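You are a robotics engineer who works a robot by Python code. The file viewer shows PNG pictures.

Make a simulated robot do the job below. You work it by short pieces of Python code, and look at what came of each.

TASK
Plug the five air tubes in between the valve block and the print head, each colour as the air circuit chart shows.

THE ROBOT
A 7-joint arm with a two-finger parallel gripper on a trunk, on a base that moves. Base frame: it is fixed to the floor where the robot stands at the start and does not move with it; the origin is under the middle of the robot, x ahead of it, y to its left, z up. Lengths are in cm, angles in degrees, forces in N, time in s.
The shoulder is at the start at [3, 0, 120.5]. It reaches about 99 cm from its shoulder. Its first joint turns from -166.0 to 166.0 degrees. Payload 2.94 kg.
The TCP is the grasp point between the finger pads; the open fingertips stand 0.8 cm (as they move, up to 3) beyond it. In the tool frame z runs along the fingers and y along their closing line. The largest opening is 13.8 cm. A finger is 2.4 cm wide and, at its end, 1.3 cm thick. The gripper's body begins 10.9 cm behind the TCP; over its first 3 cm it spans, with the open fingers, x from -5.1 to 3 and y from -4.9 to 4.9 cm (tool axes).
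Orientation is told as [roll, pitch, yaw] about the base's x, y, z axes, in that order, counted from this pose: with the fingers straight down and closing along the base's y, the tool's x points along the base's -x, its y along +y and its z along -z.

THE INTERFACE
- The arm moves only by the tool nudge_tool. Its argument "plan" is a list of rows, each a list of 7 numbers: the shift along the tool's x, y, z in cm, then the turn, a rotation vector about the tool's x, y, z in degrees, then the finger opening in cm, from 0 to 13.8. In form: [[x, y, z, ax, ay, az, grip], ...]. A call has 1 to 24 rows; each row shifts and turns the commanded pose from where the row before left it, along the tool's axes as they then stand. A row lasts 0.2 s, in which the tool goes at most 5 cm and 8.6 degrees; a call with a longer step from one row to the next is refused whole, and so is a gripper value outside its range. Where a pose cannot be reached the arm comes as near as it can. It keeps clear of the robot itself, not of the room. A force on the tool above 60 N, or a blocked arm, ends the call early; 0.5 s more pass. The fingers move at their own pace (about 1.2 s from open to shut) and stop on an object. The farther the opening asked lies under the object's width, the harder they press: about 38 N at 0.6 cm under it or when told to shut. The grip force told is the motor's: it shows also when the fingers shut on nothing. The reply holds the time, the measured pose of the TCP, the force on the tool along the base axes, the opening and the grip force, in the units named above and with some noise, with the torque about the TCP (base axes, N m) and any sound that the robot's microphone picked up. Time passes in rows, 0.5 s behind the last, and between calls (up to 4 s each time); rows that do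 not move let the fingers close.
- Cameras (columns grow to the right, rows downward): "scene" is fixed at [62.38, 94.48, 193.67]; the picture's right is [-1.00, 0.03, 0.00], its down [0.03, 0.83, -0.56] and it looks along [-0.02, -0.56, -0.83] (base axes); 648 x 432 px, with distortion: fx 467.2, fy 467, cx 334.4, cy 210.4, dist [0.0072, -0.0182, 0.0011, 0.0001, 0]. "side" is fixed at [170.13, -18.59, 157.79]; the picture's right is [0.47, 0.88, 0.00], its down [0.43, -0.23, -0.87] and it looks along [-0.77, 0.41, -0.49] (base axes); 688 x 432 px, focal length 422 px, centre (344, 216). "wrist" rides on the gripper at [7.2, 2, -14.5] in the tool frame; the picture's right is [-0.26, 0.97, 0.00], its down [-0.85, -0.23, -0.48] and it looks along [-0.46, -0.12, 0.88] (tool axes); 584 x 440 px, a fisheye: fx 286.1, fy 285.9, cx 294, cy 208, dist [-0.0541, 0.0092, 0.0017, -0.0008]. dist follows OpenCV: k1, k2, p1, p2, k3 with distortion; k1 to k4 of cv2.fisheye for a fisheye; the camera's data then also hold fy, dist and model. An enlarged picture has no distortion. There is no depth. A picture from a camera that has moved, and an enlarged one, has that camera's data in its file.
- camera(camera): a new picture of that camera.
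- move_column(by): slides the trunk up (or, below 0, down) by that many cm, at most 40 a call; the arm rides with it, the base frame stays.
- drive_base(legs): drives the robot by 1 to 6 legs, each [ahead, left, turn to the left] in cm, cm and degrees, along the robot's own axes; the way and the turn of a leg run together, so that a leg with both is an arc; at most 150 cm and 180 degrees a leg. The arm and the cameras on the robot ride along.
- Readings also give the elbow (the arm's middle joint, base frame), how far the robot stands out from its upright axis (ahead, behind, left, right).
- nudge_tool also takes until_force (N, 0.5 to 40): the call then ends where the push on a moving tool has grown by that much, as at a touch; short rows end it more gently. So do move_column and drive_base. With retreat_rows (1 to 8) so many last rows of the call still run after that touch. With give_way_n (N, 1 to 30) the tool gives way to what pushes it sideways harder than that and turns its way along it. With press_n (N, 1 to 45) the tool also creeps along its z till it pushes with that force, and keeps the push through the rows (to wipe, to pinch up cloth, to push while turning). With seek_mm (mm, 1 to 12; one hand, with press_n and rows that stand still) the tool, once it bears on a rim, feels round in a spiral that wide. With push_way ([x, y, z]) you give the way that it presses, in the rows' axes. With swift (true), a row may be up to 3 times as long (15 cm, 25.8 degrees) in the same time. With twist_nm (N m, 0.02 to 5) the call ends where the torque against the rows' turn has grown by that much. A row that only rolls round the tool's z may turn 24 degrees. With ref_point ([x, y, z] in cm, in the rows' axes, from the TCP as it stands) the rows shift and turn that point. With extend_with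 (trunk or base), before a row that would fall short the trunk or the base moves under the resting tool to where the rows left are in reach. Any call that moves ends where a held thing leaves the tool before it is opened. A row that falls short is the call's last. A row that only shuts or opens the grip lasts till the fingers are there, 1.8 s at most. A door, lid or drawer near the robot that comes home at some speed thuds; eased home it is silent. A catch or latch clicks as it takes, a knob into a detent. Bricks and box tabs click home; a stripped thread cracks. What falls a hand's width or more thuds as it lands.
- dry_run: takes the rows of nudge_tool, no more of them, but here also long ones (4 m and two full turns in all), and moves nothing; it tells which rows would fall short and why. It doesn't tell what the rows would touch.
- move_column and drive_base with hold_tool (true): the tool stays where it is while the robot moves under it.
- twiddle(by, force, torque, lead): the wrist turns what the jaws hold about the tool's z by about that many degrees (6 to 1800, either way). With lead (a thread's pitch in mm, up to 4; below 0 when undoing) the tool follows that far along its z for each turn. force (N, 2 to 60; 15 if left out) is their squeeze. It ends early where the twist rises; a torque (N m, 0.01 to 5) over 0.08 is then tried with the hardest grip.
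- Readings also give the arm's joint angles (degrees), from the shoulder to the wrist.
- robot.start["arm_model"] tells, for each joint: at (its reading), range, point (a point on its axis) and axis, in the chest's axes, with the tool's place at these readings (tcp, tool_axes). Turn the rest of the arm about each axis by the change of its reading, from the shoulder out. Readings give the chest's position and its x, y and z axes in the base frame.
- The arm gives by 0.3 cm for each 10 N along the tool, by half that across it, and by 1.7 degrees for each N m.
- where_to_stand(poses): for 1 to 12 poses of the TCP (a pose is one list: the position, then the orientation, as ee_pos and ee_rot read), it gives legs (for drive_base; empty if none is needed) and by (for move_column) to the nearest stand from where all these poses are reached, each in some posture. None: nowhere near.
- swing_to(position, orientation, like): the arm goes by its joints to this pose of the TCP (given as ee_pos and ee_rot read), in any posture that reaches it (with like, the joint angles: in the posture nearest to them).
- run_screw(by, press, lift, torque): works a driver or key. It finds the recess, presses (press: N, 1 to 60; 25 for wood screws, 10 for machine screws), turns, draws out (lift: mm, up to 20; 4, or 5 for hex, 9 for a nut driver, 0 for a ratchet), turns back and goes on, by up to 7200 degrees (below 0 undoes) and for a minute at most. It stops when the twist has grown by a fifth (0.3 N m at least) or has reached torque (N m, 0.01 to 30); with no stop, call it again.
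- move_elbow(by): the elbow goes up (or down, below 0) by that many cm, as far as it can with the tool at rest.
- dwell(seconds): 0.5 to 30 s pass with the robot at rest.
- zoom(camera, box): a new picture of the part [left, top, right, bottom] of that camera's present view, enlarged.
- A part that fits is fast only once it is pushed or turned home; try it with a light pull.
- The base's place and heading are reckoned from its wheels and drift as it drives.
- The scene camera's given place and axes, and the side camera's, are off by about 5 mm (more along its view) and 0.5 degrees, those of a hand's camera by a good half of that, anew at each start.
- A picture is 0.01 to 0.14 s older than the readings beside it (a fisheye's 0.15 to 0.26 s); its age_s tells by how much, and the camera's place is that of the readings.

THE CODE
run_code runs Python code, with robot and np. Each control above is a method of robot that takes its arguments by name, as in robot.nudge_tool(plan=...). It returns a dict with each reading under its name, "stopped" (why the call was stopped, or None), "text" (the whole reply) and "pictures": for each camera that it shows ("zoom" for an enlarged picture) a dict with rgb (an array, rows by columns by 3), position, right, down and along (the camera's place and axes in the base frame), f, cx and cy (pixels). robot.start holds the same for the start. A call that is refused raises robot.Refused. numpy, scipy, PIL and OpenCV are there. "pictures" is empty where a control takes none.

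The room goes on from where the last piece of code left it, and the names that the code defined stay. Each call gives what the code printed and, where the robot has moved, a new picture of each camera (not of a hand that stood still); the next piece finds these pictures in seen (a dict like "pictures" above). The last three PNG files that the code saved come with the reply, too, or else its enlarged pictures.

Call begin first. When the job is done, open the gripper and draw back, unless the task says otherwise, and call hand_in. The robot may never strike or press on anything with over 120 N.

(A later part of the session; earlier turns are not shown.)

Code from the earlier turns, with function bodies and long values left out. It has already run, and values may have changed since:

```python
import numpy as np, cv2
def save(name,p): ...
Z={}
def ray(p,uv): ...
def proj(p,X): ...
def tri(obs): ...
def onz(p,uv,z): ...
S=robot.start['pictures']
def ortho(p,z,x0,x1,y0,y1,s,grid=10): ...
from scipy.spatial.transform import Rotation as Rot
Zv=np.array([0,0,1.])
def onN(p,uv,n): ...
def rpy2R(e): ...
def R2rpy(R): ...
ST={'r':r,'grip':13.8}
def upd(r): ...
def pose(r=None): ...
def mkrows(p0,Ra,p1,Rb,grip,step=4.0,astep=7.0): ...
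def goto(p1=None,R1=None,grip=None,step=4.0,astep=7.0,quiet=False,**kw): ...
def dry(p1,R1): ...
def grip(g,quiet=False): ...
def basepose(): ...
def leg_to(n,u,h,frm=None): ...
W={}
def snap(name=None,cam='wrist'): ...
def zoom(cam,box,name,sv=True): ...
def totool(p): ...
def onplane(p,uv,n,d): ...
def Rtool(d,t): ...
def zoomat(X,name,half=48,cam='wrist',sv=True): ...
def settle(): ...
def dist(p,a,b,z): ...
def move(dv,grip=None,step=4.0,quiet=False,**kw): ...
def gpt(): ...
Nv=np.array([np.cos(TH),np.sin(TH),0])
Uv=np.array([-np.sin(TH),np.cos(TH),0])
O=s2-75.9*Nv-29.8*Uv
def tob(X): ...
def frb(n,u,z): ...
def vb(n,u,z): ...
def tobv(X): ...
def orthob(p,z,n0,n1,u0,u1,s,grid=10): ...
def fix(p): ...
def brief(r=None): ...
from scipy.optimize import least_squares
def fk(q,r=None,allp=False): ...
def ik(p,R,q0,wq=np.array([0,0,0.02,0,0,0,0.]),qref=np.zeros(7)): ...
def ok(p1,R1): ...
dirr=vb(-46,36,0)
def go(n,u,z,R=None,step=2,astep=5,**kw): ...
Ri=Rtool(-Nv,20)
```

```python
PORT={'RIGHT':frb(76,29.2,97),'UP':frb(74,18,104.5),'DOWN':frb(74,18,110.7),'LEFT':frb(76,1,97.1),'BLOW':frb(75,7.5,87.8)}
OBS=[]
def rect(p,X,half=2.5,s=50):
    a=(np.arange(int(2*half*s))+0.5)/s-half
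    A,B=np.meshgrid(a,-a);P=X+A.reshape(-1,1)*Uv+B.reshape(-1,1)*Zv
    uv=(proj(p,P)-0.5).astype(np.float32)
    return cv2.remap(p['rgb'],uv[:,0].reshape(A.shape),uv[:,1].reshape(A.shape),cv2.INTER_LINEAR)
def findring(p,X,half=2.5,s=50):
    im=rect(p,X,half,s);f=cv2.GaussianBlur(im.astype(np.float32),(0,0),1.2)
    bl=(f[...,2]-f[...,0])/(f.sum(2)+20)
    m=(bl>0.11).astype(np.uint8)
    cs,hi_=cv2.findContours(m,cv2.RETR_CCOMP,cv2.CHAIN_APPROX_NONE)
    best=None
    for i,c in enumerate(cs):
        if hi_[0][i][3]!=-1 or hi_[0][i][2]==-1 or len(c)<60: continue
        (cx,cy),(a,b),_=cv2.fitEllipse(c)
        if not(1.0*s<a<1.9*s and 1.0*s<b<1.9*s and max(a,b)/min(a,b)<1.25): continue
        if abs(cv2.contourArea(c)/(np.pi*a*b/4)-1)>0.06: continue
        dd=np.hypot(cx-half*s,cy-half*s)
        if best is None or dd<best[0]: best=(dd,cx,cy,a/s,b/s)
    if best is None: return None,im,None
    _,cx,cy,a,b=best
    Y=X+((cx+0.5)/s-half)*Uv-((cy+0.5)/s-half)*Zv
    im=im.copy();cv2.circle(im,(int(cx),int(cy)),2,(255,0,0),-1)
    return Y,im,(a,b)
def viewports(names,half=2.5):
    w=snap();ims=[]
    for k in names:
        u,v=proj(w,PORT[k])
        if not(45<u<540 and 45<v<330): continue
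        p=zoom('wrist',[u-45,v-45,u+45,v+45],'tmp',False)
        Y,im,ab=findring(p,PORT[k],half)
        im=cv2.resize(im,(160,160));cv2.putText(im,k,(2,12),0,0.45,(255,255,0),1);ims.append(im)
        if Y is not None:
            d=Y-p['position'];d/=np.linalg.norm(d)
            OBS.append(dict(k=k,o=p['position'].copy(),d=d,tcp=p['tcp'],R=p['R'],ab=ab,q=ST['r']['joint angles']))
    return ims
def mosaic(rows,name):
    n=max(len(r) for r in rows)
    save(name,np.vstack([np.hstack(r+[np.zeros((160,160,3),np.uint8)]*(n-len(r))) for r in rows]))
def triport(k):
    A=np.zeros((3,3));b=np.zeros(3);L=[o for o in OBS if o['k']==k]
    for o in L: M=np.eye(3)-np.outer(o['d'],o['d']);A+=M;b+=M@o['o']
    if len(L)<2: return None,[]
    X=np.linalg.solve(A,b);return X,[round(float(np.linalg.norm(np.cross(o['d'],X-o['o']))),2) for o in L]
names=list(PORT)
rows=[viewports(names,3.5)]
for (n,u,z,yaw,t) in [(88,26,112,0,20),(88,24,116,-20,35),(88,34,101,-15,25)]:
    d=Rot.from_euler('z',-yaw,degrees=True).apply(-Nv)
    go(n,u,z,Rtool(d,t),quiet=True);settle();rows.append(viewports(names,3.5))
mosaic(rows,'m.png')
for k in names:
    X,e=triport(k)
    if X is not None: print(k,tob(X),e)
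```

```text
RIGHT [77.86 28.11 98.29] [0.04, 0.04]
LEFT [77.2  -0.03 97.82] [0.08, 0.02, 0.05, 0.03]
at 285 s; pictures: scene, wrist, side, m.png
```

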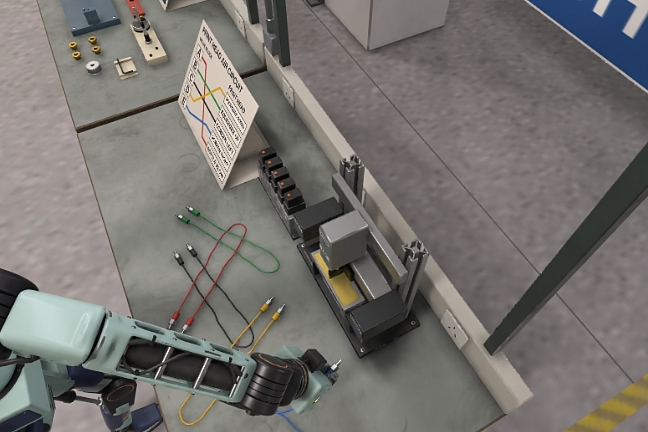

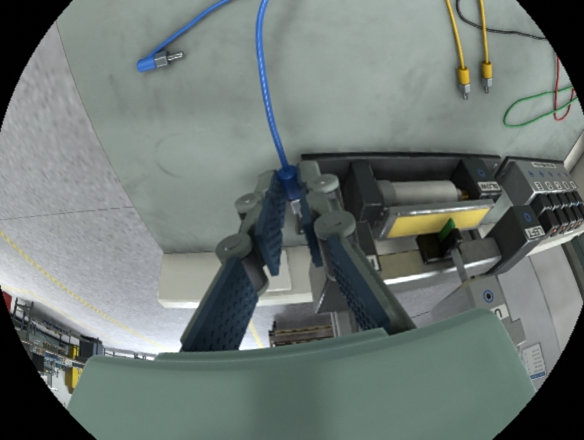

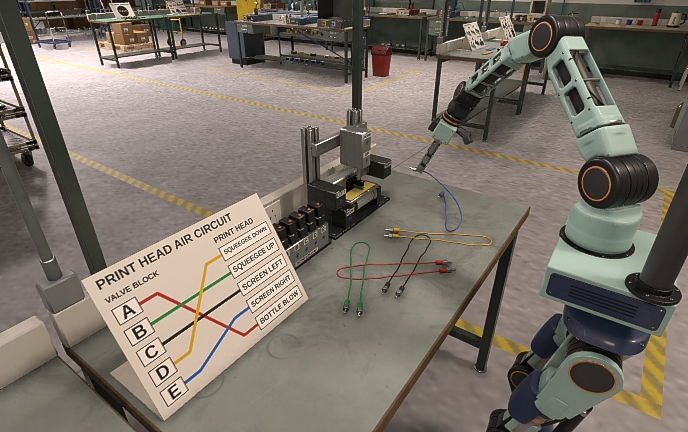

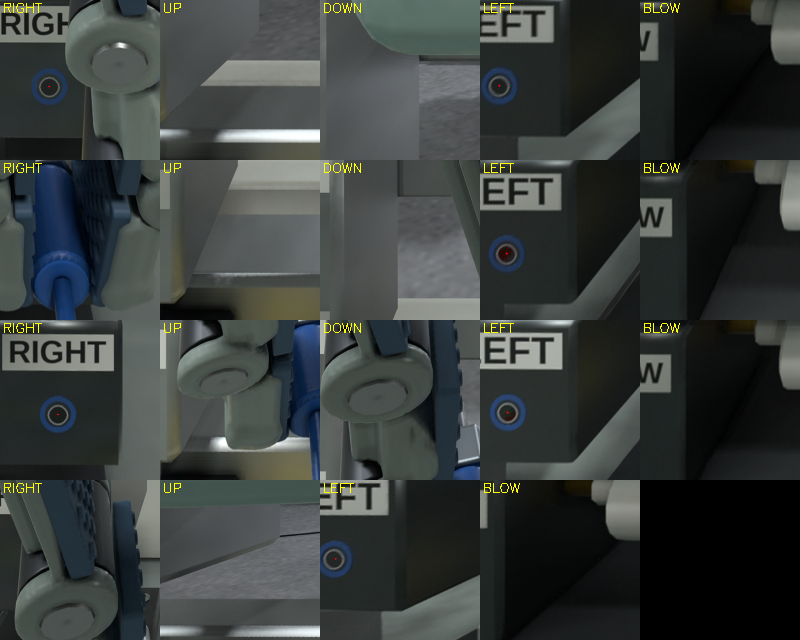

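```python
PORT.update({'RIGHT':triport('RIGHT')[0],'LEFT':triport('LEFT')[0],'UP':frb(77.5,14,107),'DOWN':frb(77.5,14,113),'BLOW':frb(76.5,5.5,89.5)})
rows=[viewports(names,3)]
for (n,u,z,yaw,t) in [(89,34,108,0,20),(90,24,120,0,30),(90,21,108,0,20),(90,20,118,20,15)]:
    d=Rot.from_euler('z',-yaw,degrees=True).apply(-Nv)
    go(n,u,z,Rtool(d,t),quiet=True);settle();rows.append(viewports(names,3))
mosaic(rows,'m.png')
for k in names:
    X,e=triport(k)
    if X is not None: print(k,tob(X),e)
```

```text
RIGHT [77.75 28.12 98.24] [0.08, 0.03, 0.08]
UP [ 77.26  14.03 106.59] [0.04, 0.07, 0.03, 0.04, 0.1]
DOWN [ 77.29  14.03 112.63] [0.06, 0.04, 0.09]
LEFT [77.21 -0.01 97.84] [0.07, 0.01, 0.06, 0.04, 0.02, 0.08, 0.05, 0.09]
BLOW [77.23  5.02 89.34] [0.04, 0.08, 0.05, 0.03, 0.11]
at 294 s; pictures: scene, wrist, side, m.png
```

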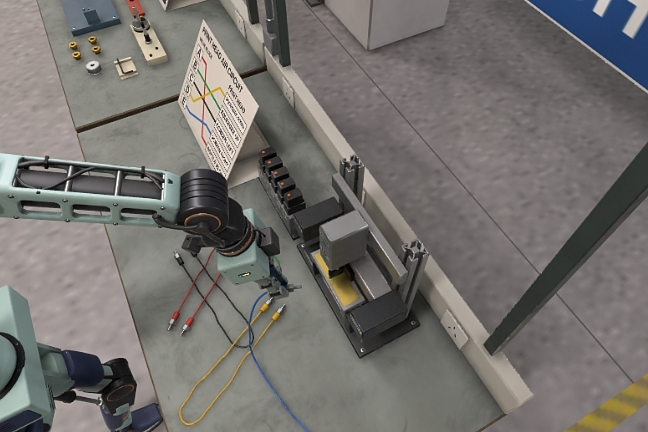

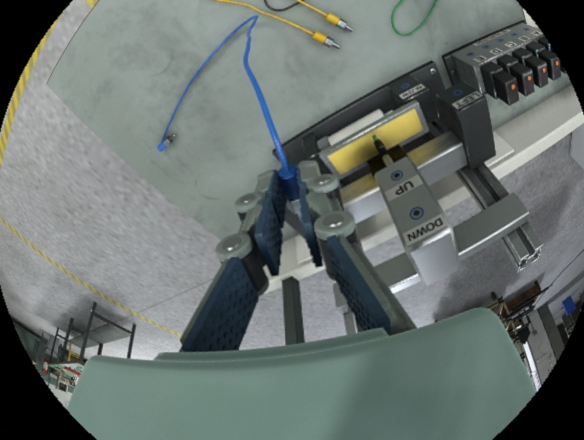

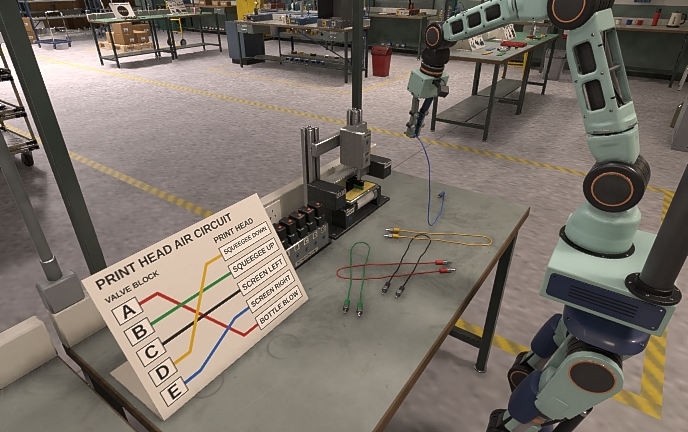

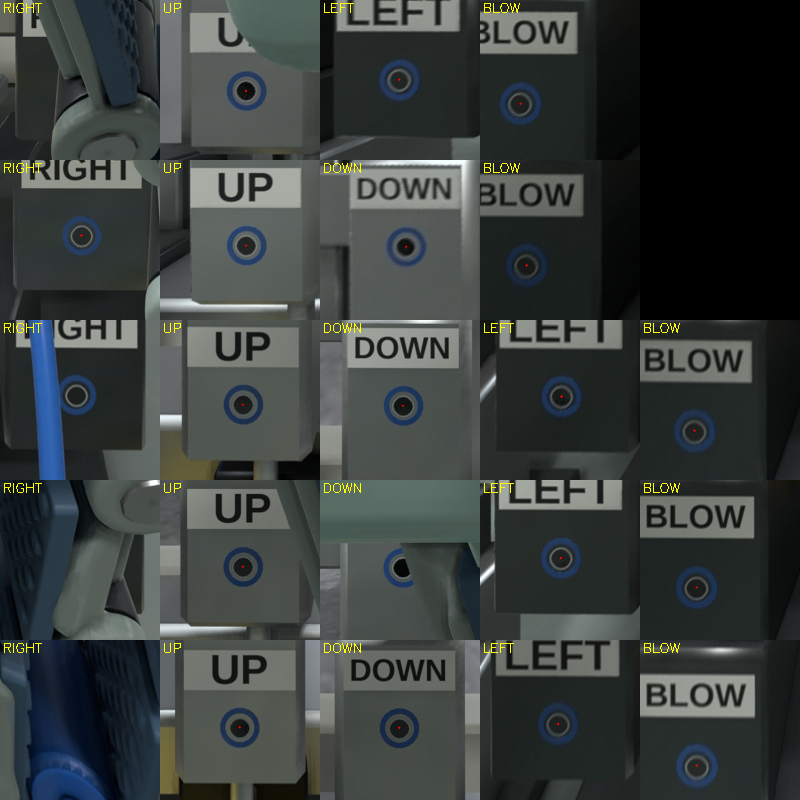

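```python
for k in names: PORT[k]=triport(k)[0]
PORT['RIGHT']=frb(77.3,28.05,97.85)
def Rview(yaw,t,roll=0):
    d=Rot.from_euler('z',yaw,degrees=True).apply(-Nv)
    return Rtool(d,t)@Rot.from_euler('z',roll,degrees=True).as_matrix()
rows=[]
for (n,u,z,yaw,t,ro) in [(88,26,122,0,10,0),(90,24,120,30,25,0),(92,28,114,50,30,0),(90,36,108,35,35,-30),(88,36,104,0,45,0),(88,30,112,0,55,30),(90,22,112,-35,40,0),(88,22,104,-40,20,0),(88,27,108,0,10,0)]:
    R1=Rview(yaw,t,ro)
    if ok(frb(n,u,z),R1):
        goto(frb(n,u,z),R1,step=2,astep=5,quiet=True);settle();rows.append(viewports(names,2))
mosaic(rows,'m.png')
def BA(obs,prior=1.0):
    ks=sorted(set(o['k'] for o in obs));ks=[k for k in ks if sum(o['k']==k for o in obs)>=2];obs=[o for o in obs if o['k'] in ks]
    def f(x):
        dt=x[:3];dR=Rot.from_rotvec(np.radians(x[3:6])).as_matrix();res=[]
        for o in obs:
            X=x[6+3*ks.index(o['k']):][:3];R=o['R']
            c=o['o']+R@dt;d=R@dR@R.T@o['d'];v=X-c
            res.append(np.cross(d,v)/(0.0015*np.linalg.norm(v)))
        return np.r_[np.concatenate(res),x[:3]/0.3*prior,x[3:6]/0.3*prior]
    x0=np.r_[np.zeros(6),np.concatenate([PORT[k] for k in ks])]
    s=least_squares(f,x0,loss='soft_l1');cov=np.linalg.inv(s.jac.T@s.jac)
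    return s.x[:6],{k:s.x[6+3*i:9+3*i] for i,k in enumerate(ks)},np.sqrt(np.diag(cov)),np.linalg.norm(s.fun[:-6].reshape(-1,3),axis=1)
he,PP,sg,res=BA(OBS);print(he,sg[:6]);print(res)
for k in PP: print(k,tob(PP[k]))
```

```text
[-0.05  0.22  0.16 -0.03  0.04 -0.04] [0.07 0.08 0.07 0.1  0.09 0.1 ]
[0.67 0.54 0.52 1.98 0.66 0.92 0.8  0.72 0.7  2.17 2.03 2.23 1.67 1.73
 2.   1.83 1.51 2.07 1.2  1.06 0.57 0.69 0.51 0.45 0.67 0.68 0.64 0.7
 0.7  0.68 0.42 0.38 1.   0.75 0.54 0.63 0.94 1.17 0.11 0.35 0.36 0.47
 1.51 2.2  2.17 1.88 2.72 2.97 0.73 0.75 1.48 1.61 1.37 1.43]
BLOW [77.21  4.76 89.21]
DOWN [ 77.22  13.75 112.46]
LEFT [77.21 -0.24 97.74]
RIGHT [77.26 27.81 97.7 ]
UP [ 77.22  13.76 106.44]
at 317 s; pictures: scene, wrist, side, m.png
```

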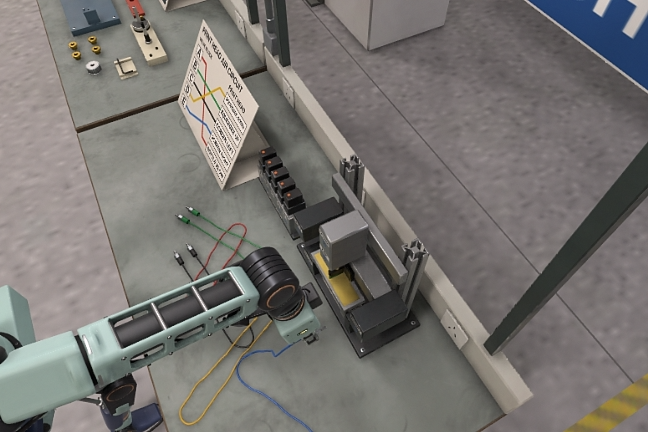

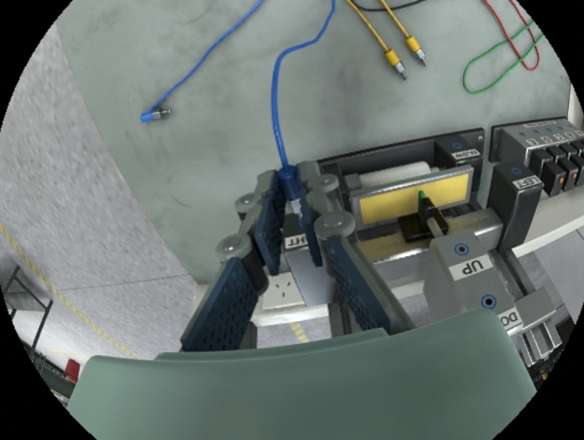

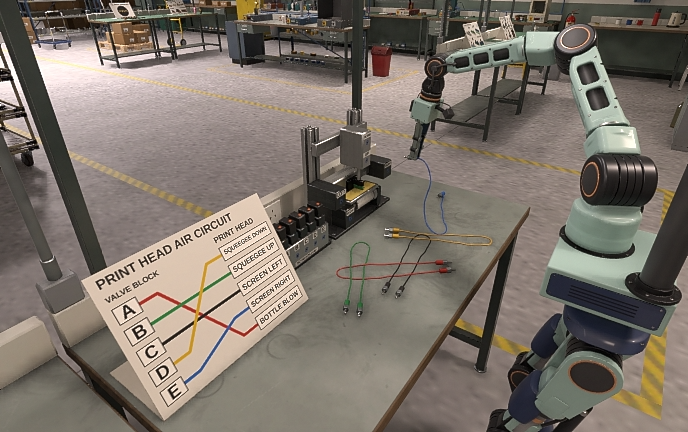

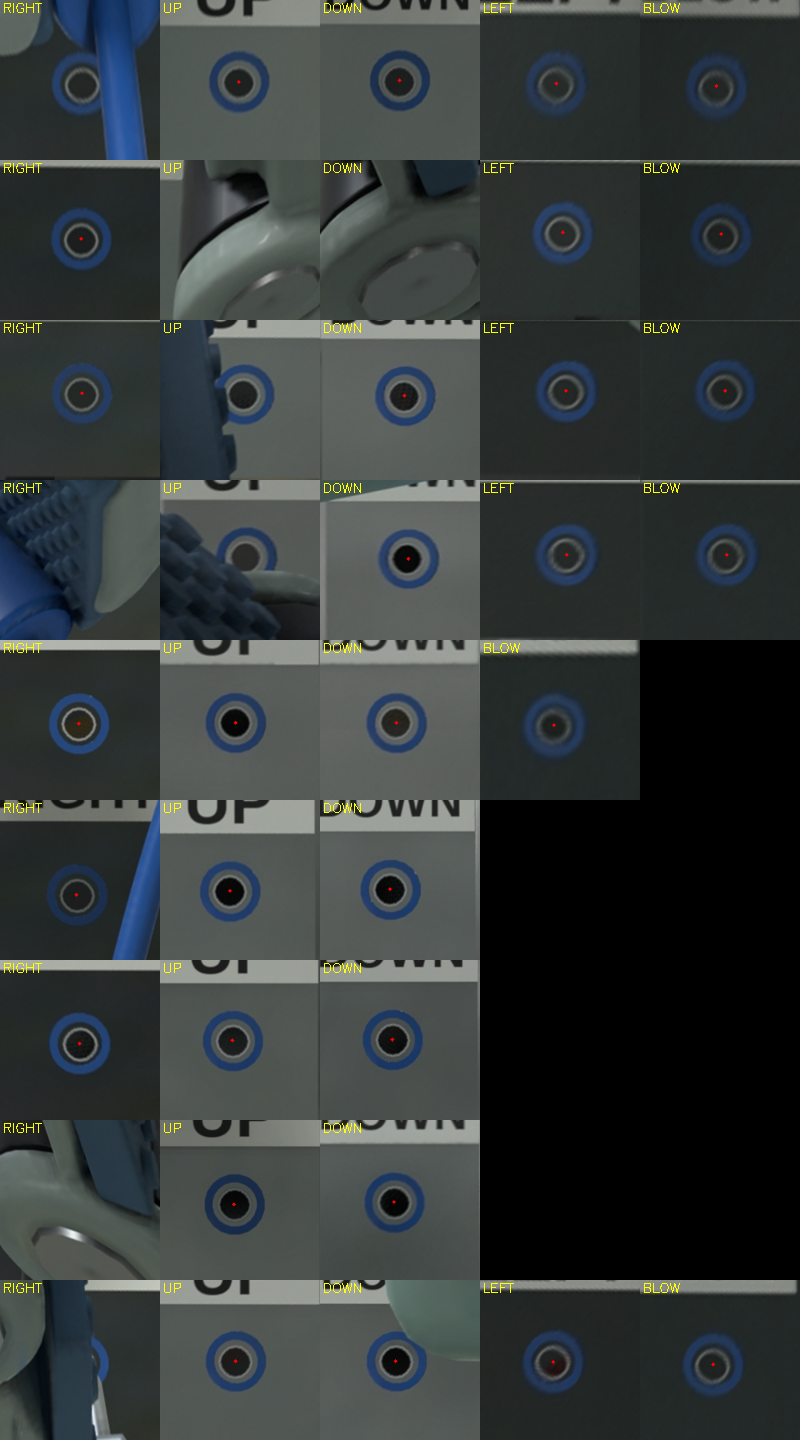

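```python
HE=he.copy();PORT.update(PP)
def corr(p):
    if p.get('corr'): return p
    q=dict(p);R=p['R'];dR=R@Rot.from_rotvec(np.radians(HE[3:])).as_matrix()@R.T
    q['position']=p['position']+R@HE[:3]
    for k in('right','down','along'): q[k]=dR@p[k]
    q['corr']=True;return q
cb=[corr(Z[k]) for k in('b1','b2','b3','b4','b5','b6')]
rear,e1=tri(list(zip(cb[:5],[(366,187),(372,224),(371,174),(268,252),(268,237)])))
tip,e2=tri(list(zip(cb[:5],[(402,401),(412,461),(400,378),(338,467),(340,457)])))
p6,R6=cb[5]['tcp'],cb[5]['R']
print(rear[2],tip[2],e1,e2,np.linalg.norm(tip-rear))
rear_t=R6.T@(rear-p6);tip_t=R6.T@(tip-p6);print(rear_t,tip_t)
def drawplug(p,rear,ax,roll=0,im=None,col=(255,255,0)):
    im=p['rgb'].copy() if im is None else im
    ax=ax/np.linalg.norm(ax);e1=np.cross(ax,p.get('up',Zv));e1/=np.linalg.norm(e1);e2=np.cross(e1,ax)
    for s,r,n in [(0,0.68,40),(2.0,0.68,40),(2.05,0.8,6),(3.2,0.8,6),(4.7,0.3,20)]:
        a=np.radians(roll)+np.arange(n+1)*2*np.pi/n
        P=rear+ax*s+r*(np.outer(np.cos(a),e1)+np.outer(np.sin(a),e2))
        uv=proj(p,P)-0.5;cv2.polylines(im,[np.round(uv*16).astype(np.int32)],False,col,1,cv2.LINE_AA,4)
    return im
ims=[drawplug(c,rear,tip-rear) for c in (cb[1],cb[4])]
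save('o1.png',np.hstack(ims))
p=totool(corr(zoom('wrist',[262,158,326,222],'ih',False)));p['up']=np.array([0,0,-1.])
rt=rear_t*[1,0,1];tt=tip_t*[1,0,1]
save('o2.png',cv2.resize(drawplug(p,rt,tt-rt),None,fx=1.5,fy=1.5))
```

```text
85.78694239997598 85.83690251272097 [0.05, 0.03, 0.1, 0.07, 0.09] [0.08, 0.02, 0.09, 0.07, 0.07] 4.664735366825575
[1.08 0.11 2.27] [-3.33  0.1   3.8 ]
at 317 s; pictures: o1.png, o2.png
```

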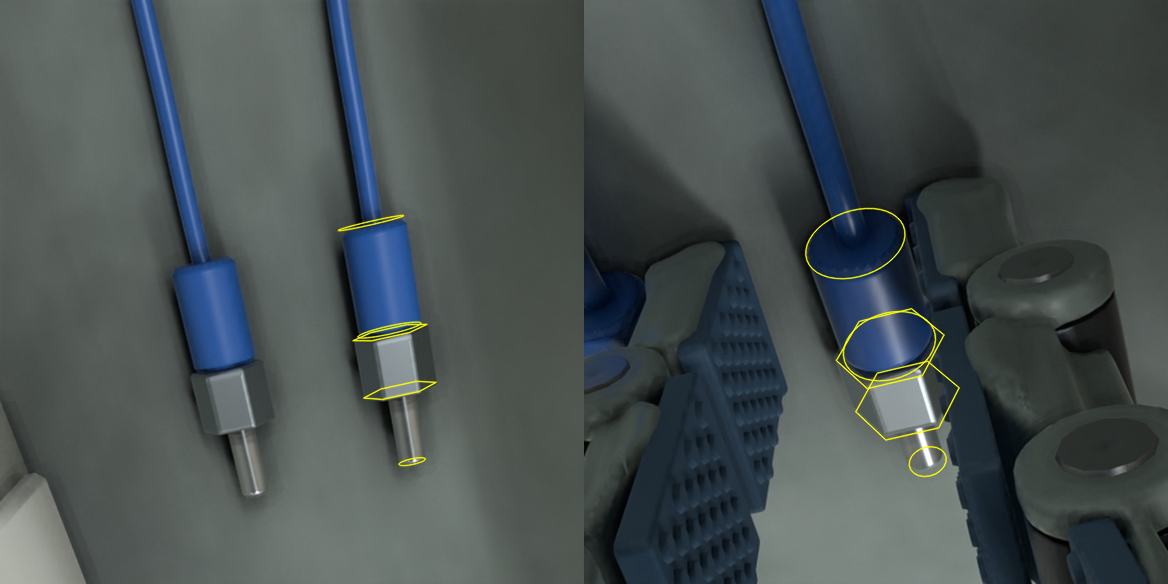

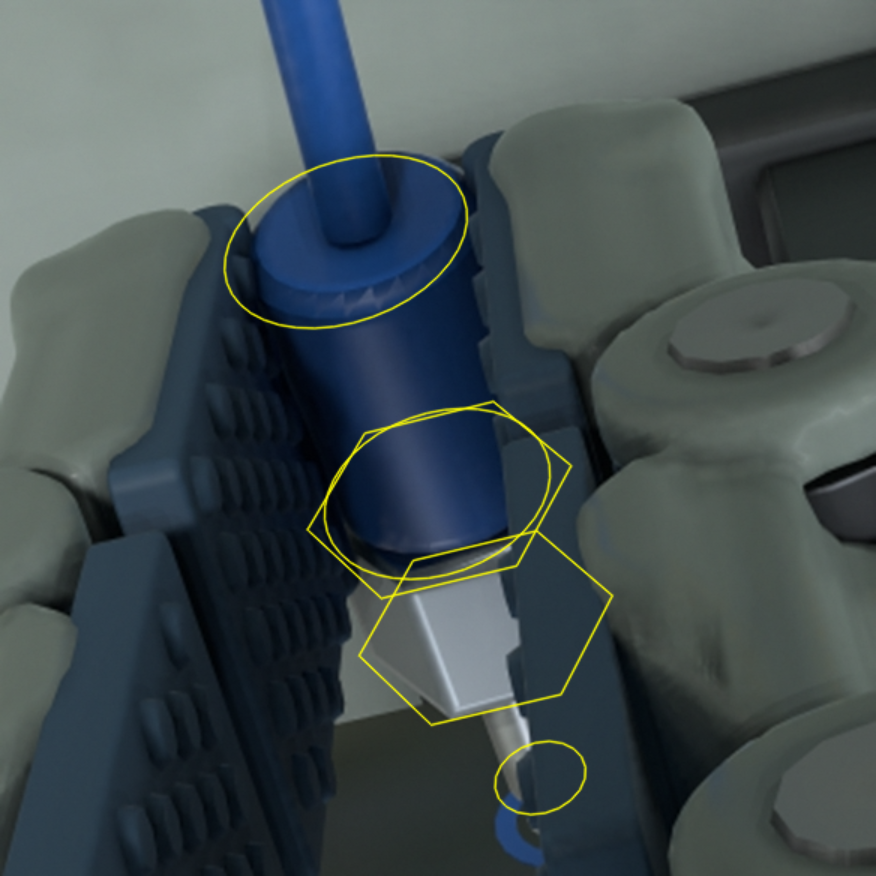

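```python
def snap(name=None,cam='wrist'):
    r=robot.camera(camera=cam);p=r['pictures'][cam];p['tcp'],p['R']=pose()
    p=corr(p) if cam=='wrist' else fix(p)
    if name: W[name]=p
    return p
def zoom(cam,box,name,sv=True):
    r=robot.zoom(camera=cam,box=[int(round(b)) for b in box]); p=r['pictures']['zoom']; p['tcp'],p['R']=pose()
    p=corr(p) if cam=='wrist' else fix(p)
    if sv: save(name+'.png',p)
    Z[name]=p; return p
def zoomat(X,name,half=48,cam='wrist',sv=True):
    p=snap(cam=cam) if cam=='wrist' else fix(S[cam])
    u,v=proj(p,X);H,Wd=p['rgb'].shape[:2]
    hx=half if cam=='wrist' else half*Wd/H
    u=np.clip(u,hx,Wd-hx);v=np.clip(v,half,H-half)
    return zoom(cam,[u-hx,v-half,u+hx,v+half],name,sv)
H_={'tip':np.array([-3.33,0.07,3.8]),'t':19.4}
def tipw(): p,R=pose();return p+R@H_['tip']
def place(X,R,pt,tol=0.04,n=5,step=2.0):
    for i in range(n):
        p,Rc=pose();e=X-(p+Rc@pt);ea=np.degrees(Rot.from_matrix(Rc.T@R).magnitude())
        if np.linalg.norm(e)<tol and ea<0.4: break
        if i>0 and ea<0.4: R_=Rc
        else: R_=R
        r=goto(X-R_@pt,R_,step=step,astep=5,quiet=True)
        if r['stopped']: break
    settle();p,Rc=pose();print('placed',tob(p+Rc@pt),'err',tobv(p+Rc@pt-X),'ang',tobv(np.degrees(Rot.from_matrix(Rc@R.T).as_rotvec())),'F',tobv(ST['r']['mean force']),'j',ST['r']['joint angles'])
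Ri=Rtool(-Nv,H_['t'])
X=PORT['RIGHT']
assert ok(X+3*Nv-Ri@H_['tip'],Ri) and ok(X-1.6*Nv-Ri@H_['tip'],Ri)
place(X+3*Nv,Ri,H_['tip'],0.3)
place(X+1*Nv,Ri,H_['tip'])
def inhand(name='ih',X=None,box=[262,165,334,237]):
    p=zoom('wrist',box,name,False);q=totool(p);q['up']=np.array([0,0,-1.]);t=np.radians(H_['t']);ax=np.array([-np.cos(t),0,np.sin(t)])
    im=drawplug(q,H_['tip']-4.67*ax,ax)
    if X is not None:
        a=np.linspace(0,2*np.pi,40)
        for r in(0.75,0.35):
            uv=proj(p,X+r*(np.outer(np.cos(a),Uv)+np.outer(np.sin(a),Zv)))-0.5;cv2.polylines(im,[np.round(uv*16).astype(np.int32)],False,(255,0,0),1,cv2.LINE_AA,4)
    save(name+'.png',np.hstack([p['rgb'],im]));return p
inhand('ih',X)
zoomat(X+Nv,'sd',22,'side')
```

```text
placed [80.24 27.9  97.72] err [-0.02  0.1   0.02] ang [-0.28 -0.1   0.2 ] F [0.06 0.03 0.16] j [63.8, 59.8, 62.8, 88.2, 119.4, -48.7, -166.7]
placed [78.11 27.88 97.68] err [-0.15  0.07 -0.01] ang [-0.   0.3  0.2] F [-0.17 -0.17 -0.25] j [60.8, 61.5, 62.4, 83.6, 119.3, -50.1, -167.5]
at 324 s; pictures: scene, wrist, side, ih.png, sd.png
```

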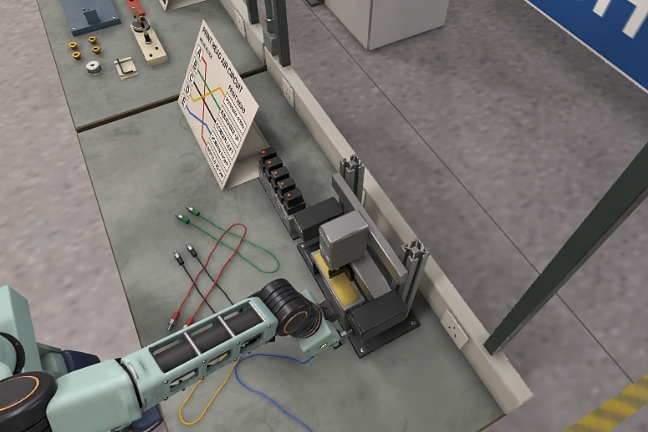

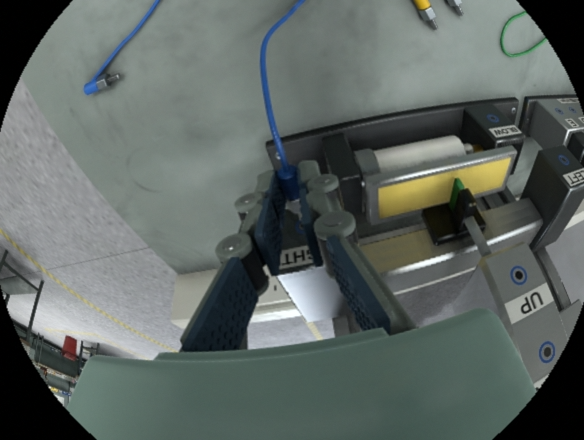

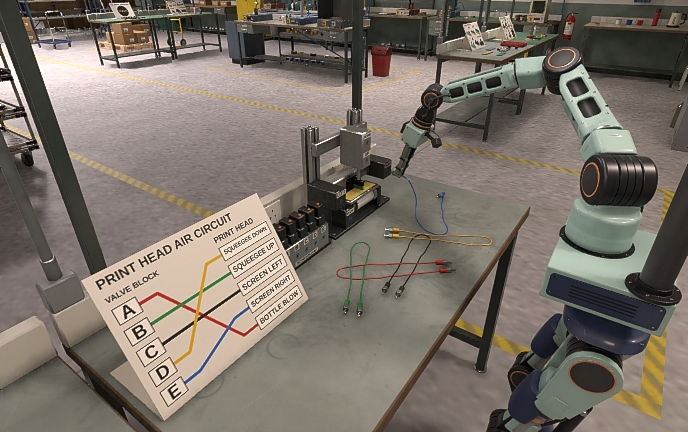

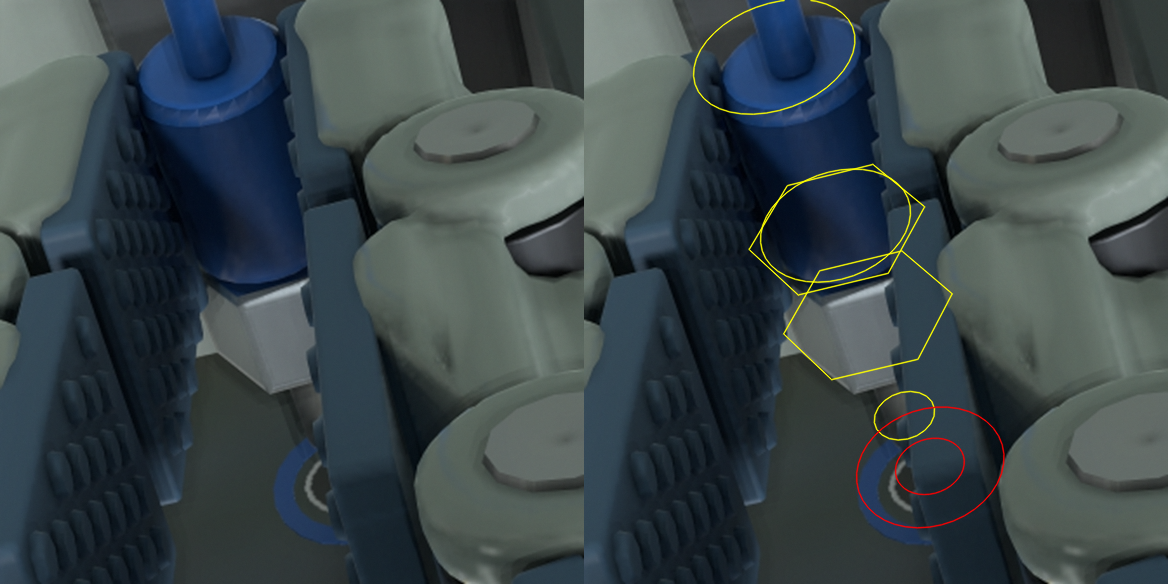

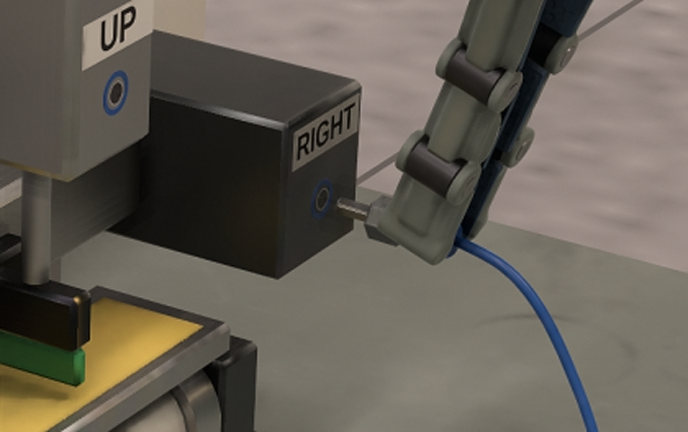

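```python
for i in range(3):
    settle()
    p=zoom('wrist',[262,165,334,237],'t',False);q=totool(p)
    print(ST['r']['ee_pos'],ST['r']['ee_rot'],np.round(q['position'],3),np.round(q['along']*100,2),p['f'],p['cx'],p['cy'],proj(q,H_['tip']),proj(p,X))
for k in ('b5','b6','ih'):
    q=totool(corr(Z[k]));print(k,q['position'],np.round(q['along']*100,2),q['f'],q['cx'],q['cy'])
print(ST['r']['text'])
inhand('ih',X)
```

```text
[60.0, 60.56, 100.14] [0.1, -19.7, -158.9] [  7.01   2.29 -14.44] [-45.75 -12.52  88.03] 2178.6 260.5 346.6 [321.18 413.38] [346.6  466.07]
[60.0, 60.56, 100.14] [0.1, -19.7, -158.9] [  7.01   2.29 -14.44] [-45.75 -12.52  88.03] 2178.6 260.5 346.6 [321.34 413.54] [346.77 466.23]
[60.0, 60.56, 100.14] [0.1, -19.7, -158.9] [  7.01   2.29 -14.44] [-45.75 -12.52  88.03] 2178.6 260.5 346.6 [321.34 413.54] [346.77 466.23]
b5 [  7.2    2.03 -14.35] [-45.95 -12.37  87.96] 1320.4 271.6 411.3
b6 [  7.15   2.05 -14.24] [-45.74 -12.35  88.07] 1323.2 291.8 406.5
ih [  7.01   2.27 -14.44] [-45.75 -12.37  88.06] 2178.6 260.5 346.6
time: 325.1
ee_pos: [60.0, 60.56, 100.14]
ee_rot: [0.1, -19.7, -158.9]
wrist_force: [-0.5, 0.1, 1.2]
mean force: [-0.06, 0.1, -0.3]
torque: [-0.02, 0.0, 0.05]
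finger_gap: 1.38
gripper_force: 37.7
joint angles: [60.8, 61.5, 62.4, 83.6, 119.3, -50.1, -167.5]
elbow: [98.52, 78.55, 136.33]
trunk travel left (down, up): [-42.6, 2.8]
robot x, y, heading: [128.54, 61.66, -158.2]
stands out: [66.1, 28.3, 28.3, 33.9]
chest position: [128.55, 61.92, 120.63]
chest axes: [[-0.9273, -0.3743, 0.0], [0.3743, -0.9273, 0.0], [0.0, 0.0, 1.0]]
at 325 s; pictures: scene, wrist, side, ih.png
```

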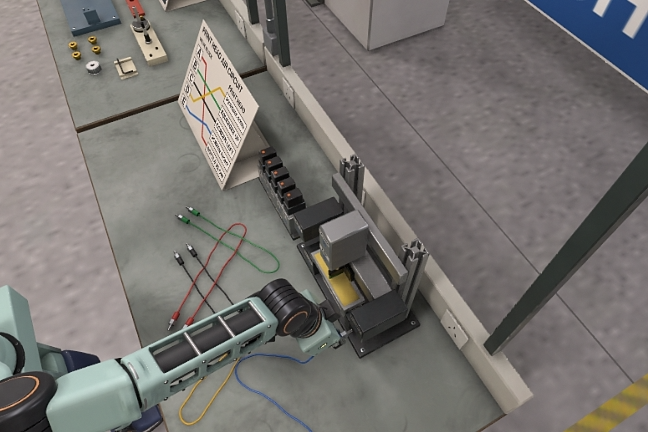

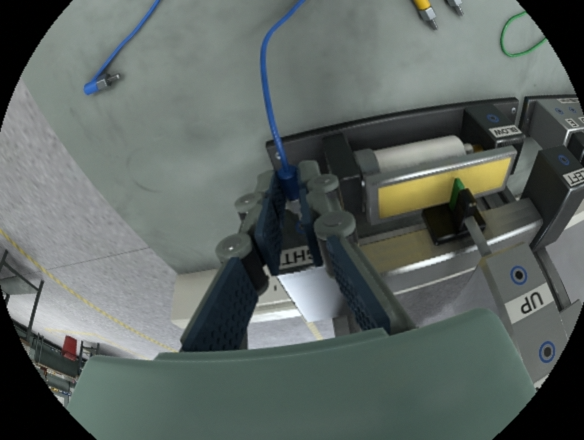

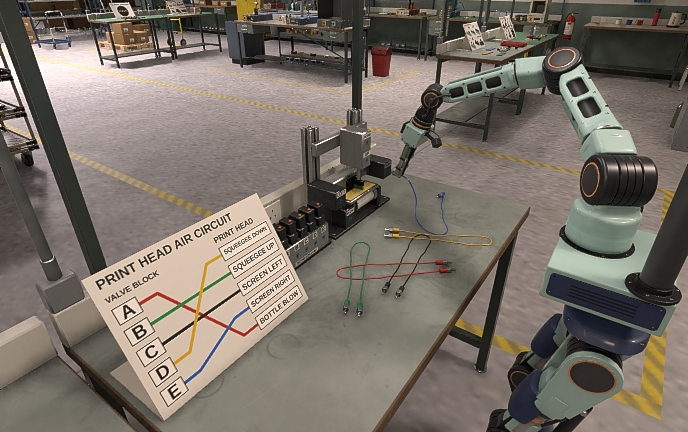

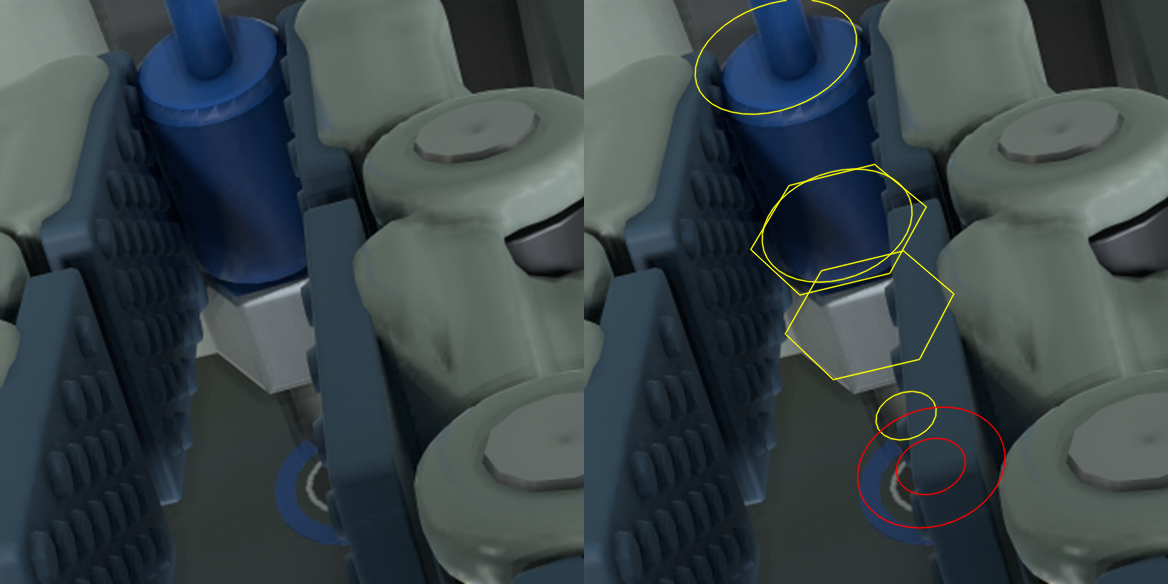

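```python
cs=np.array([o['R'].T@(o['o']-o['tcp']) for o in OBS]);print(cs.mean(0),cs.std(0))
print(np.unique(np.round(cs,2),axis=0))
cm=cs.mean(0)
for a in (0,0.5,1):
    O2=[dict(o,o=(1-a)*o['o']+a*(o['tcp']+o['R']@cm)) for o in OBS]
    he2,PP2,sg,res=BA(O2);print(a,he2,cm+he2[:3],np.sqrt((res**2).mean()))
    for k in PP2: print('  ',k,tob(PP2[k]))
```

```text
[  7.13   1.92 -14.42] [0.07 0.07 0.09]
[[  7.02   1.86 -14.46]
 [  7.02   1.96 -14.36]
 [  7.03   1.94 -14.22]
 [  7.06   1.94 -14.4 ]
 [  7.06   1.94 -14.38]
 [  7.08   1.89 -14.47]
 [  7.12   1.97 -14.41]
 [  7.15   1.95 -14.45]
 [  7.17   1.97 -14.4 ]
 [  7.18   1.83 -14.38]
 [  7.2    1.84 -14.39]
 [  7.2    1.97 -14.48]
 [  7.2    1.98 -14.38]
 [  7.2    2.08 -14.68]
 [  7.21   1.8  -14.47]
 [  7.21   1.87 -14.43]
 [  7.24   1.89 -14.34]]
0 [-0.05  0.22  0.16 -0.03  0.04 -0.04] [  7.09   2.14 -14.26] 1.3237603932332378
   BLOW [77.21  4.76 89.21]
   DOWN [ 77.22  13.75 112.46]
   LEFT [77.21 -0.24 97.74]
   RIGHT [77.26 27.81 97.7 ]
   UP [ 77.22  13.76 106.44]
0.5 [-0.13  0.22  0.04  0.03  0.14  0.01] [  7.     2.14 -14.37] 1.1813627753845524
   BLOW [77.24  4.84 89.31]
   DOWN [ 77.25  13.83 112.56]
   LEFT [77.22 -0.16 97.84]
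   RIGHT [77.28 27.87 97.8 ]
   UP [ 77.26  13.84 106.55]
1 [-0.19  0.22 -0.01  0.1   0.23  0.02] [  6.95   2.14 -14.43] 1.6079076899872984
   BLOW [77.28  4.9  89.35]
   DOWN [ 77.28  13.89 112.59]
   LEFT [77.24 -0.1  97.88]
   RIGHT [77.24 27.91 97.82]
   UP [ 77.3   13.89 106.59]
at 325 s; pictures: none, as the robot has not moved
```

```python
O2=[dict(o,o=0.5*o['o']+0.5*(o['tcp']+o['R']@cm)) for o in OBS]
HE,PP2,sg,res=BA(O2);PORT.update(PP2)
CP=cm+HE[:3]
def axes(p): return np.stack([p['right'],p['down'],p['along']],1)
raw=[Z[k] for k in('b1','b2','b3','b4','b5','b6','b7','c','r1')]+[W['w0'],W['w1'],W['fl']]
CA0=Rot.from_matrix([p['R'].T@axes(p) for p in raw]).mean().as_matrix()
dRhe=Rot.from_rotvec(np.radians(HE[3:])).as_matrix()
CA=dRhe@CA0;print(CP,CA.T*100)
def corr(p):
    if p.get('corr'): return p
    q=dict(p)
    R=Rot.from_matrix([p['R'],axes(p)@CA0.T]).mean().as_matrix()
    tcp=0.5*p['tcp']+0.5*(p['position']-R@cm)
    q['R']=R;q['tcp']=tcp;q['position']=tcp+R@CP
    A=R@CA;q['right'],q['down'],q['along']=A.T
    q['corr']=True;return q
cb=[corr(Z[k]) for k in('b1','b2','b3','b4','b5','b6')]
rear,e1=tri(list(zip(cb[:5],[(366,187),(372,224),(371,174),(268,252),(268,237)])))
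tip,e2=tri(list(zip(cb[:5],[(402,401),(412,461),(400,378),(338,467),(340,457)])))
p6,R6=cb[5]['tcp'],cb[5]['R'];print(rear[2],tip[2],e1,e2,R6.T@(rear-p6),R6.T@(tip-p6))
H_['tip']=R6.T@(tip-p6)
X=PORT['RIGHT']
p=inhand('ih',X,[258,158,338,238]);print(tob(p['tcp']+p['R']@H_['tip']),tob(X))
```

```text
[  7.     2.14 -14.37] [[-26.21  96.5    0.12]
 [-85.   -23.03 -47.37]
 [-45.69 -12.52  88.07]]
85.80886118540872 85.84848747296874 [0.06, 0.03, 0.1, 0.04, 0.05] [0.09, 0.03, 0.08, 0.04, 0.05] [0.97 0.19 2.26] [-3.44  0.18  3.81]
[78.01 27.7  97.81] [77.28 27.87 97.8 ]
at 325 s; pictures: ih.png
```

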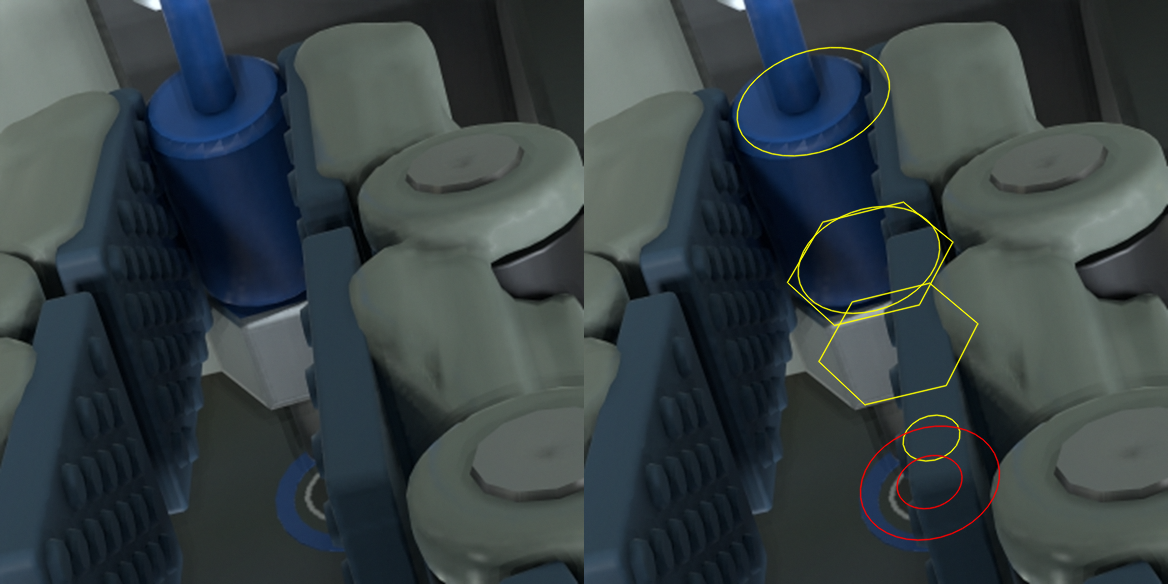

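```python
def big(p,box,s,name,gam=0.7,grid=20):
    x0,y0,x1,y1=box;im=p['rgb'][y0:y1,x0:x1]
    im=(255*(im/255.)**gam).astype(np.uint8)
    im=cv2.resize(im,None,fx=s,fy=s,interpolation=cv2.INTER_CUBIC)
    for x in range(int(np.ceil(x0/grid)*grid),x1,grid):
        cv2.putText(im,str(x),(int((x-x0)*s)+2,10),0,0.35,(255,255,0),1)
        for y in range(int(np.ceil(y0/grid)*grid),y1,grid): cv2.circle(im,(int((x-x0)*s),int((y-y0)*s)),1,(255,255,0),-1)
    for y in range(int(np.ceil(y0/grid)*grid),y1,grid): cv2.putText(im,str(y),(1,int((y-y0)*s)+4),0,0.35,(255,255,0),1)
    save(name,im)
big(p,(190,280,380,570),3.5,'o1.png')
big(p,(120,30,330,200),4,'o2.png')
```

```text
at 325 s; pictures: o1.png, o2.png
```

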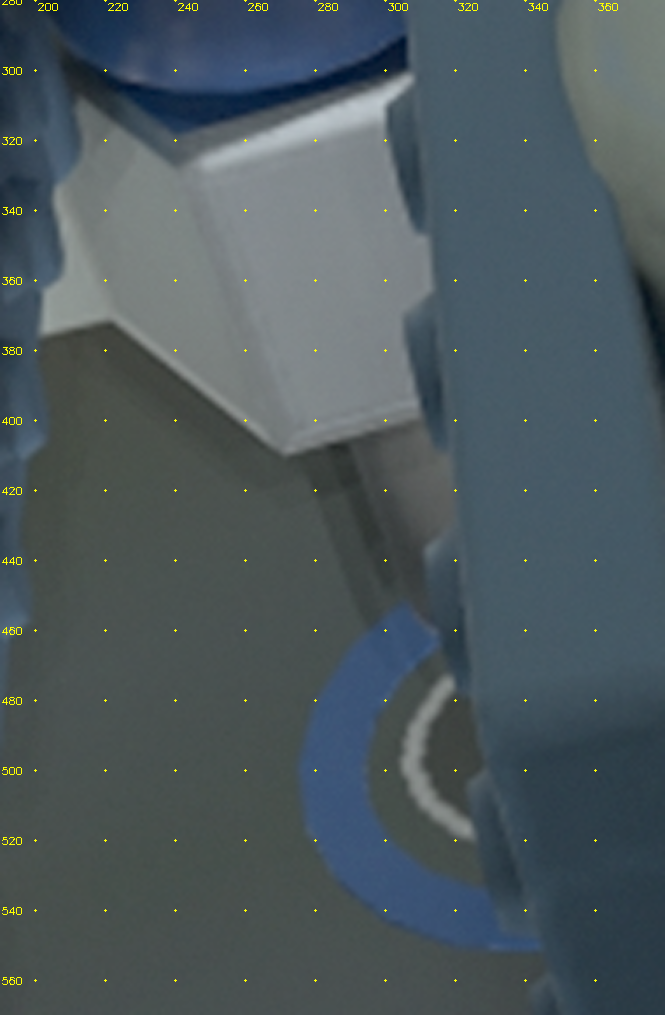

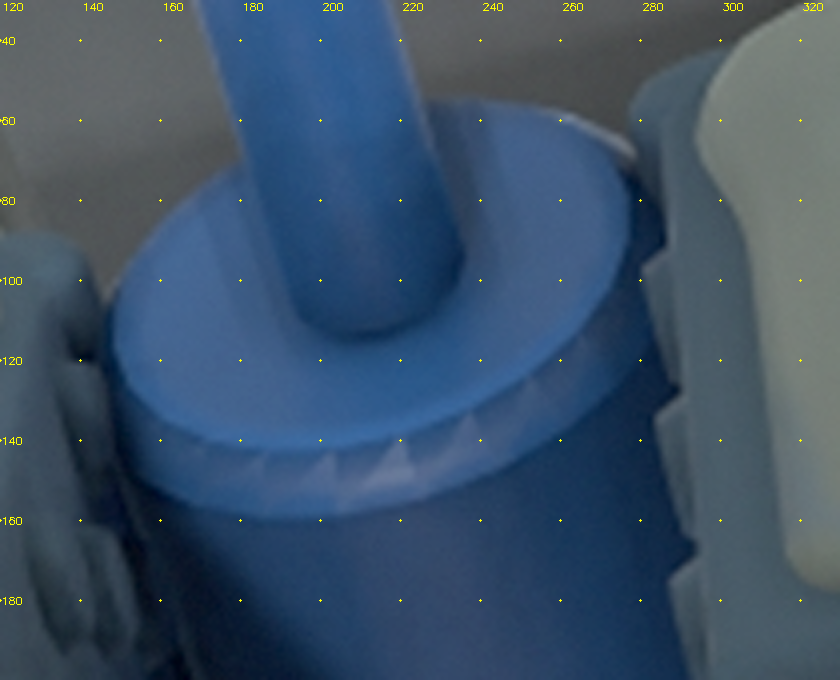

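```python
q=totool(p)
d=ray(q,(213,99));o=q['position']
for z in (2.16,2.26,2.36): print('rear',o+d*(z-o[2])/d[2])
t=np.radians(19.4);ax=np.array([-np.cos(t),0,np.sin(t)])
for uv in [(280,408),(305,452)]:
    d=ray(q,uv);n=np.cross(d,ax);n/=np.linalg.norm(n);n*=np.sign(n[1])
    T=H_['tip'].copy();T[1]+=(0.3-(T-o)@n)/n[1];print('tip y',T)
def fitring(p,pts,n,r=None):
    P=np.array([tob(onplane(p,uv,Nv,(O@Nv)+n)) for uv in pts])[:,1:]
    s=least_squares(lambda x:np.linalg.norm(P-x[:2],axis=1)-(r or x[2]),np.r_[P.mean(0)+[-0.4,0],0.75]);return s.x,s.fun
rp=[(305,452),(287,470),(276,500),(284,528),(300,542),(320,549),(340,551)]
print(np.mean([o_['ab'] for o_ in OBS]))
print(fitring(p,rp,77.28),fitring(p,rp,77.28,0.75))
print(tob(p['tcp']+p['R']@np.array([-3.44,0.03,3.81])))
```

```text
rear [1.04 0.06 2.16]
rear [1.01 0.05 2.26]
rear [0.97 0.04 2.36]
tip y [-3.44 -0.06  3.81]
tip y [-3.44  0.02  3.81]
1.5643184902049878
(array([27.88, 97.94,  0.76]), array([ 0., -0.,  0.,  0., -0., -0.,  0.])) (array([27.89, 97.94,  0.75]), array([ 0.  ,  0.  , -0.  ,  0.  , -0.  , -0.  ,  0.01]))
[78.01 27.85 97.81]
at 325 s; pictures: none, as the robot has not moved
```

```python
H_['tip']=np.array([-3.43,0.02,3.81])
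def st(lbl=''):
    r=ST['r'];print(lbl,'tip',tob(tipw()),'F',tobv(r.get('mean force',r['wrist_force'])),'M',tobv(r['torque']),'gap',r['finger_gap'],r['gripper_force'],'rot',r['ee_rot'])
    ex=[l for l in r['text'].split('\n') if l.split(':')[0] not in ('time','ee_pos','ee_rot','wrist_force','mean force','torque','finger_gap','gripper_force','joint angles','elbow','trunk travel left (down, up)','robot x, y, heading','stands out','chest position','chest axes',"joints allow a turn about the tool's z of")]
    if ex: print('   ',ex)
def rel(n,u,z,step=0.2,lbl='',**kw):
    p,R=pose();rows=mkrows(p,R,p+vb(n,u,z),R,ST['grip'],step)[:24]
    r=upd(robot.nudge_tool(plan=rows,**kw));st(lbl);return r
rel(-0.3,0,0.13);settle();st()
r=rel(-1.0,0,0,step=0.1,until_force=6);settle();st()
inhand('ih',X,[258,158,338,238])
zoomat(X+Nv,'sd',22,'side')
```

```text
tip [77.74 27.84 97.97] F [-0.67 -0.07  0.6 ] M [-0.02  0.02 -0.02] gap 1.38 38.7 rot [0.1, -19.7, -158.9]
 tip [77.74 27.83 97.97] F [-0.13  0.09  0.13] M [-0.01  0.04 -0.03] gap 1.38 37.7 rot [0.1, -19.7, -158.9]
 tip [76.83 27.78 97.78] F [ 2.88  1.36 -1.5 ] M [ 0.03 -0.15 -0.05] gap 1.38 37.5 rot [0.0, -19.3, -159.1]
 tip [76.82 27.79 97.78] F [ 3.09  1.11 -1.69] M [ 0.04 -0.15 -0.05] gap 1.38 37.8 rot [0.0, -19.3, -159.1]
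at 330 s; pictures: scene, wrist, side, ih.png, sd.png
```

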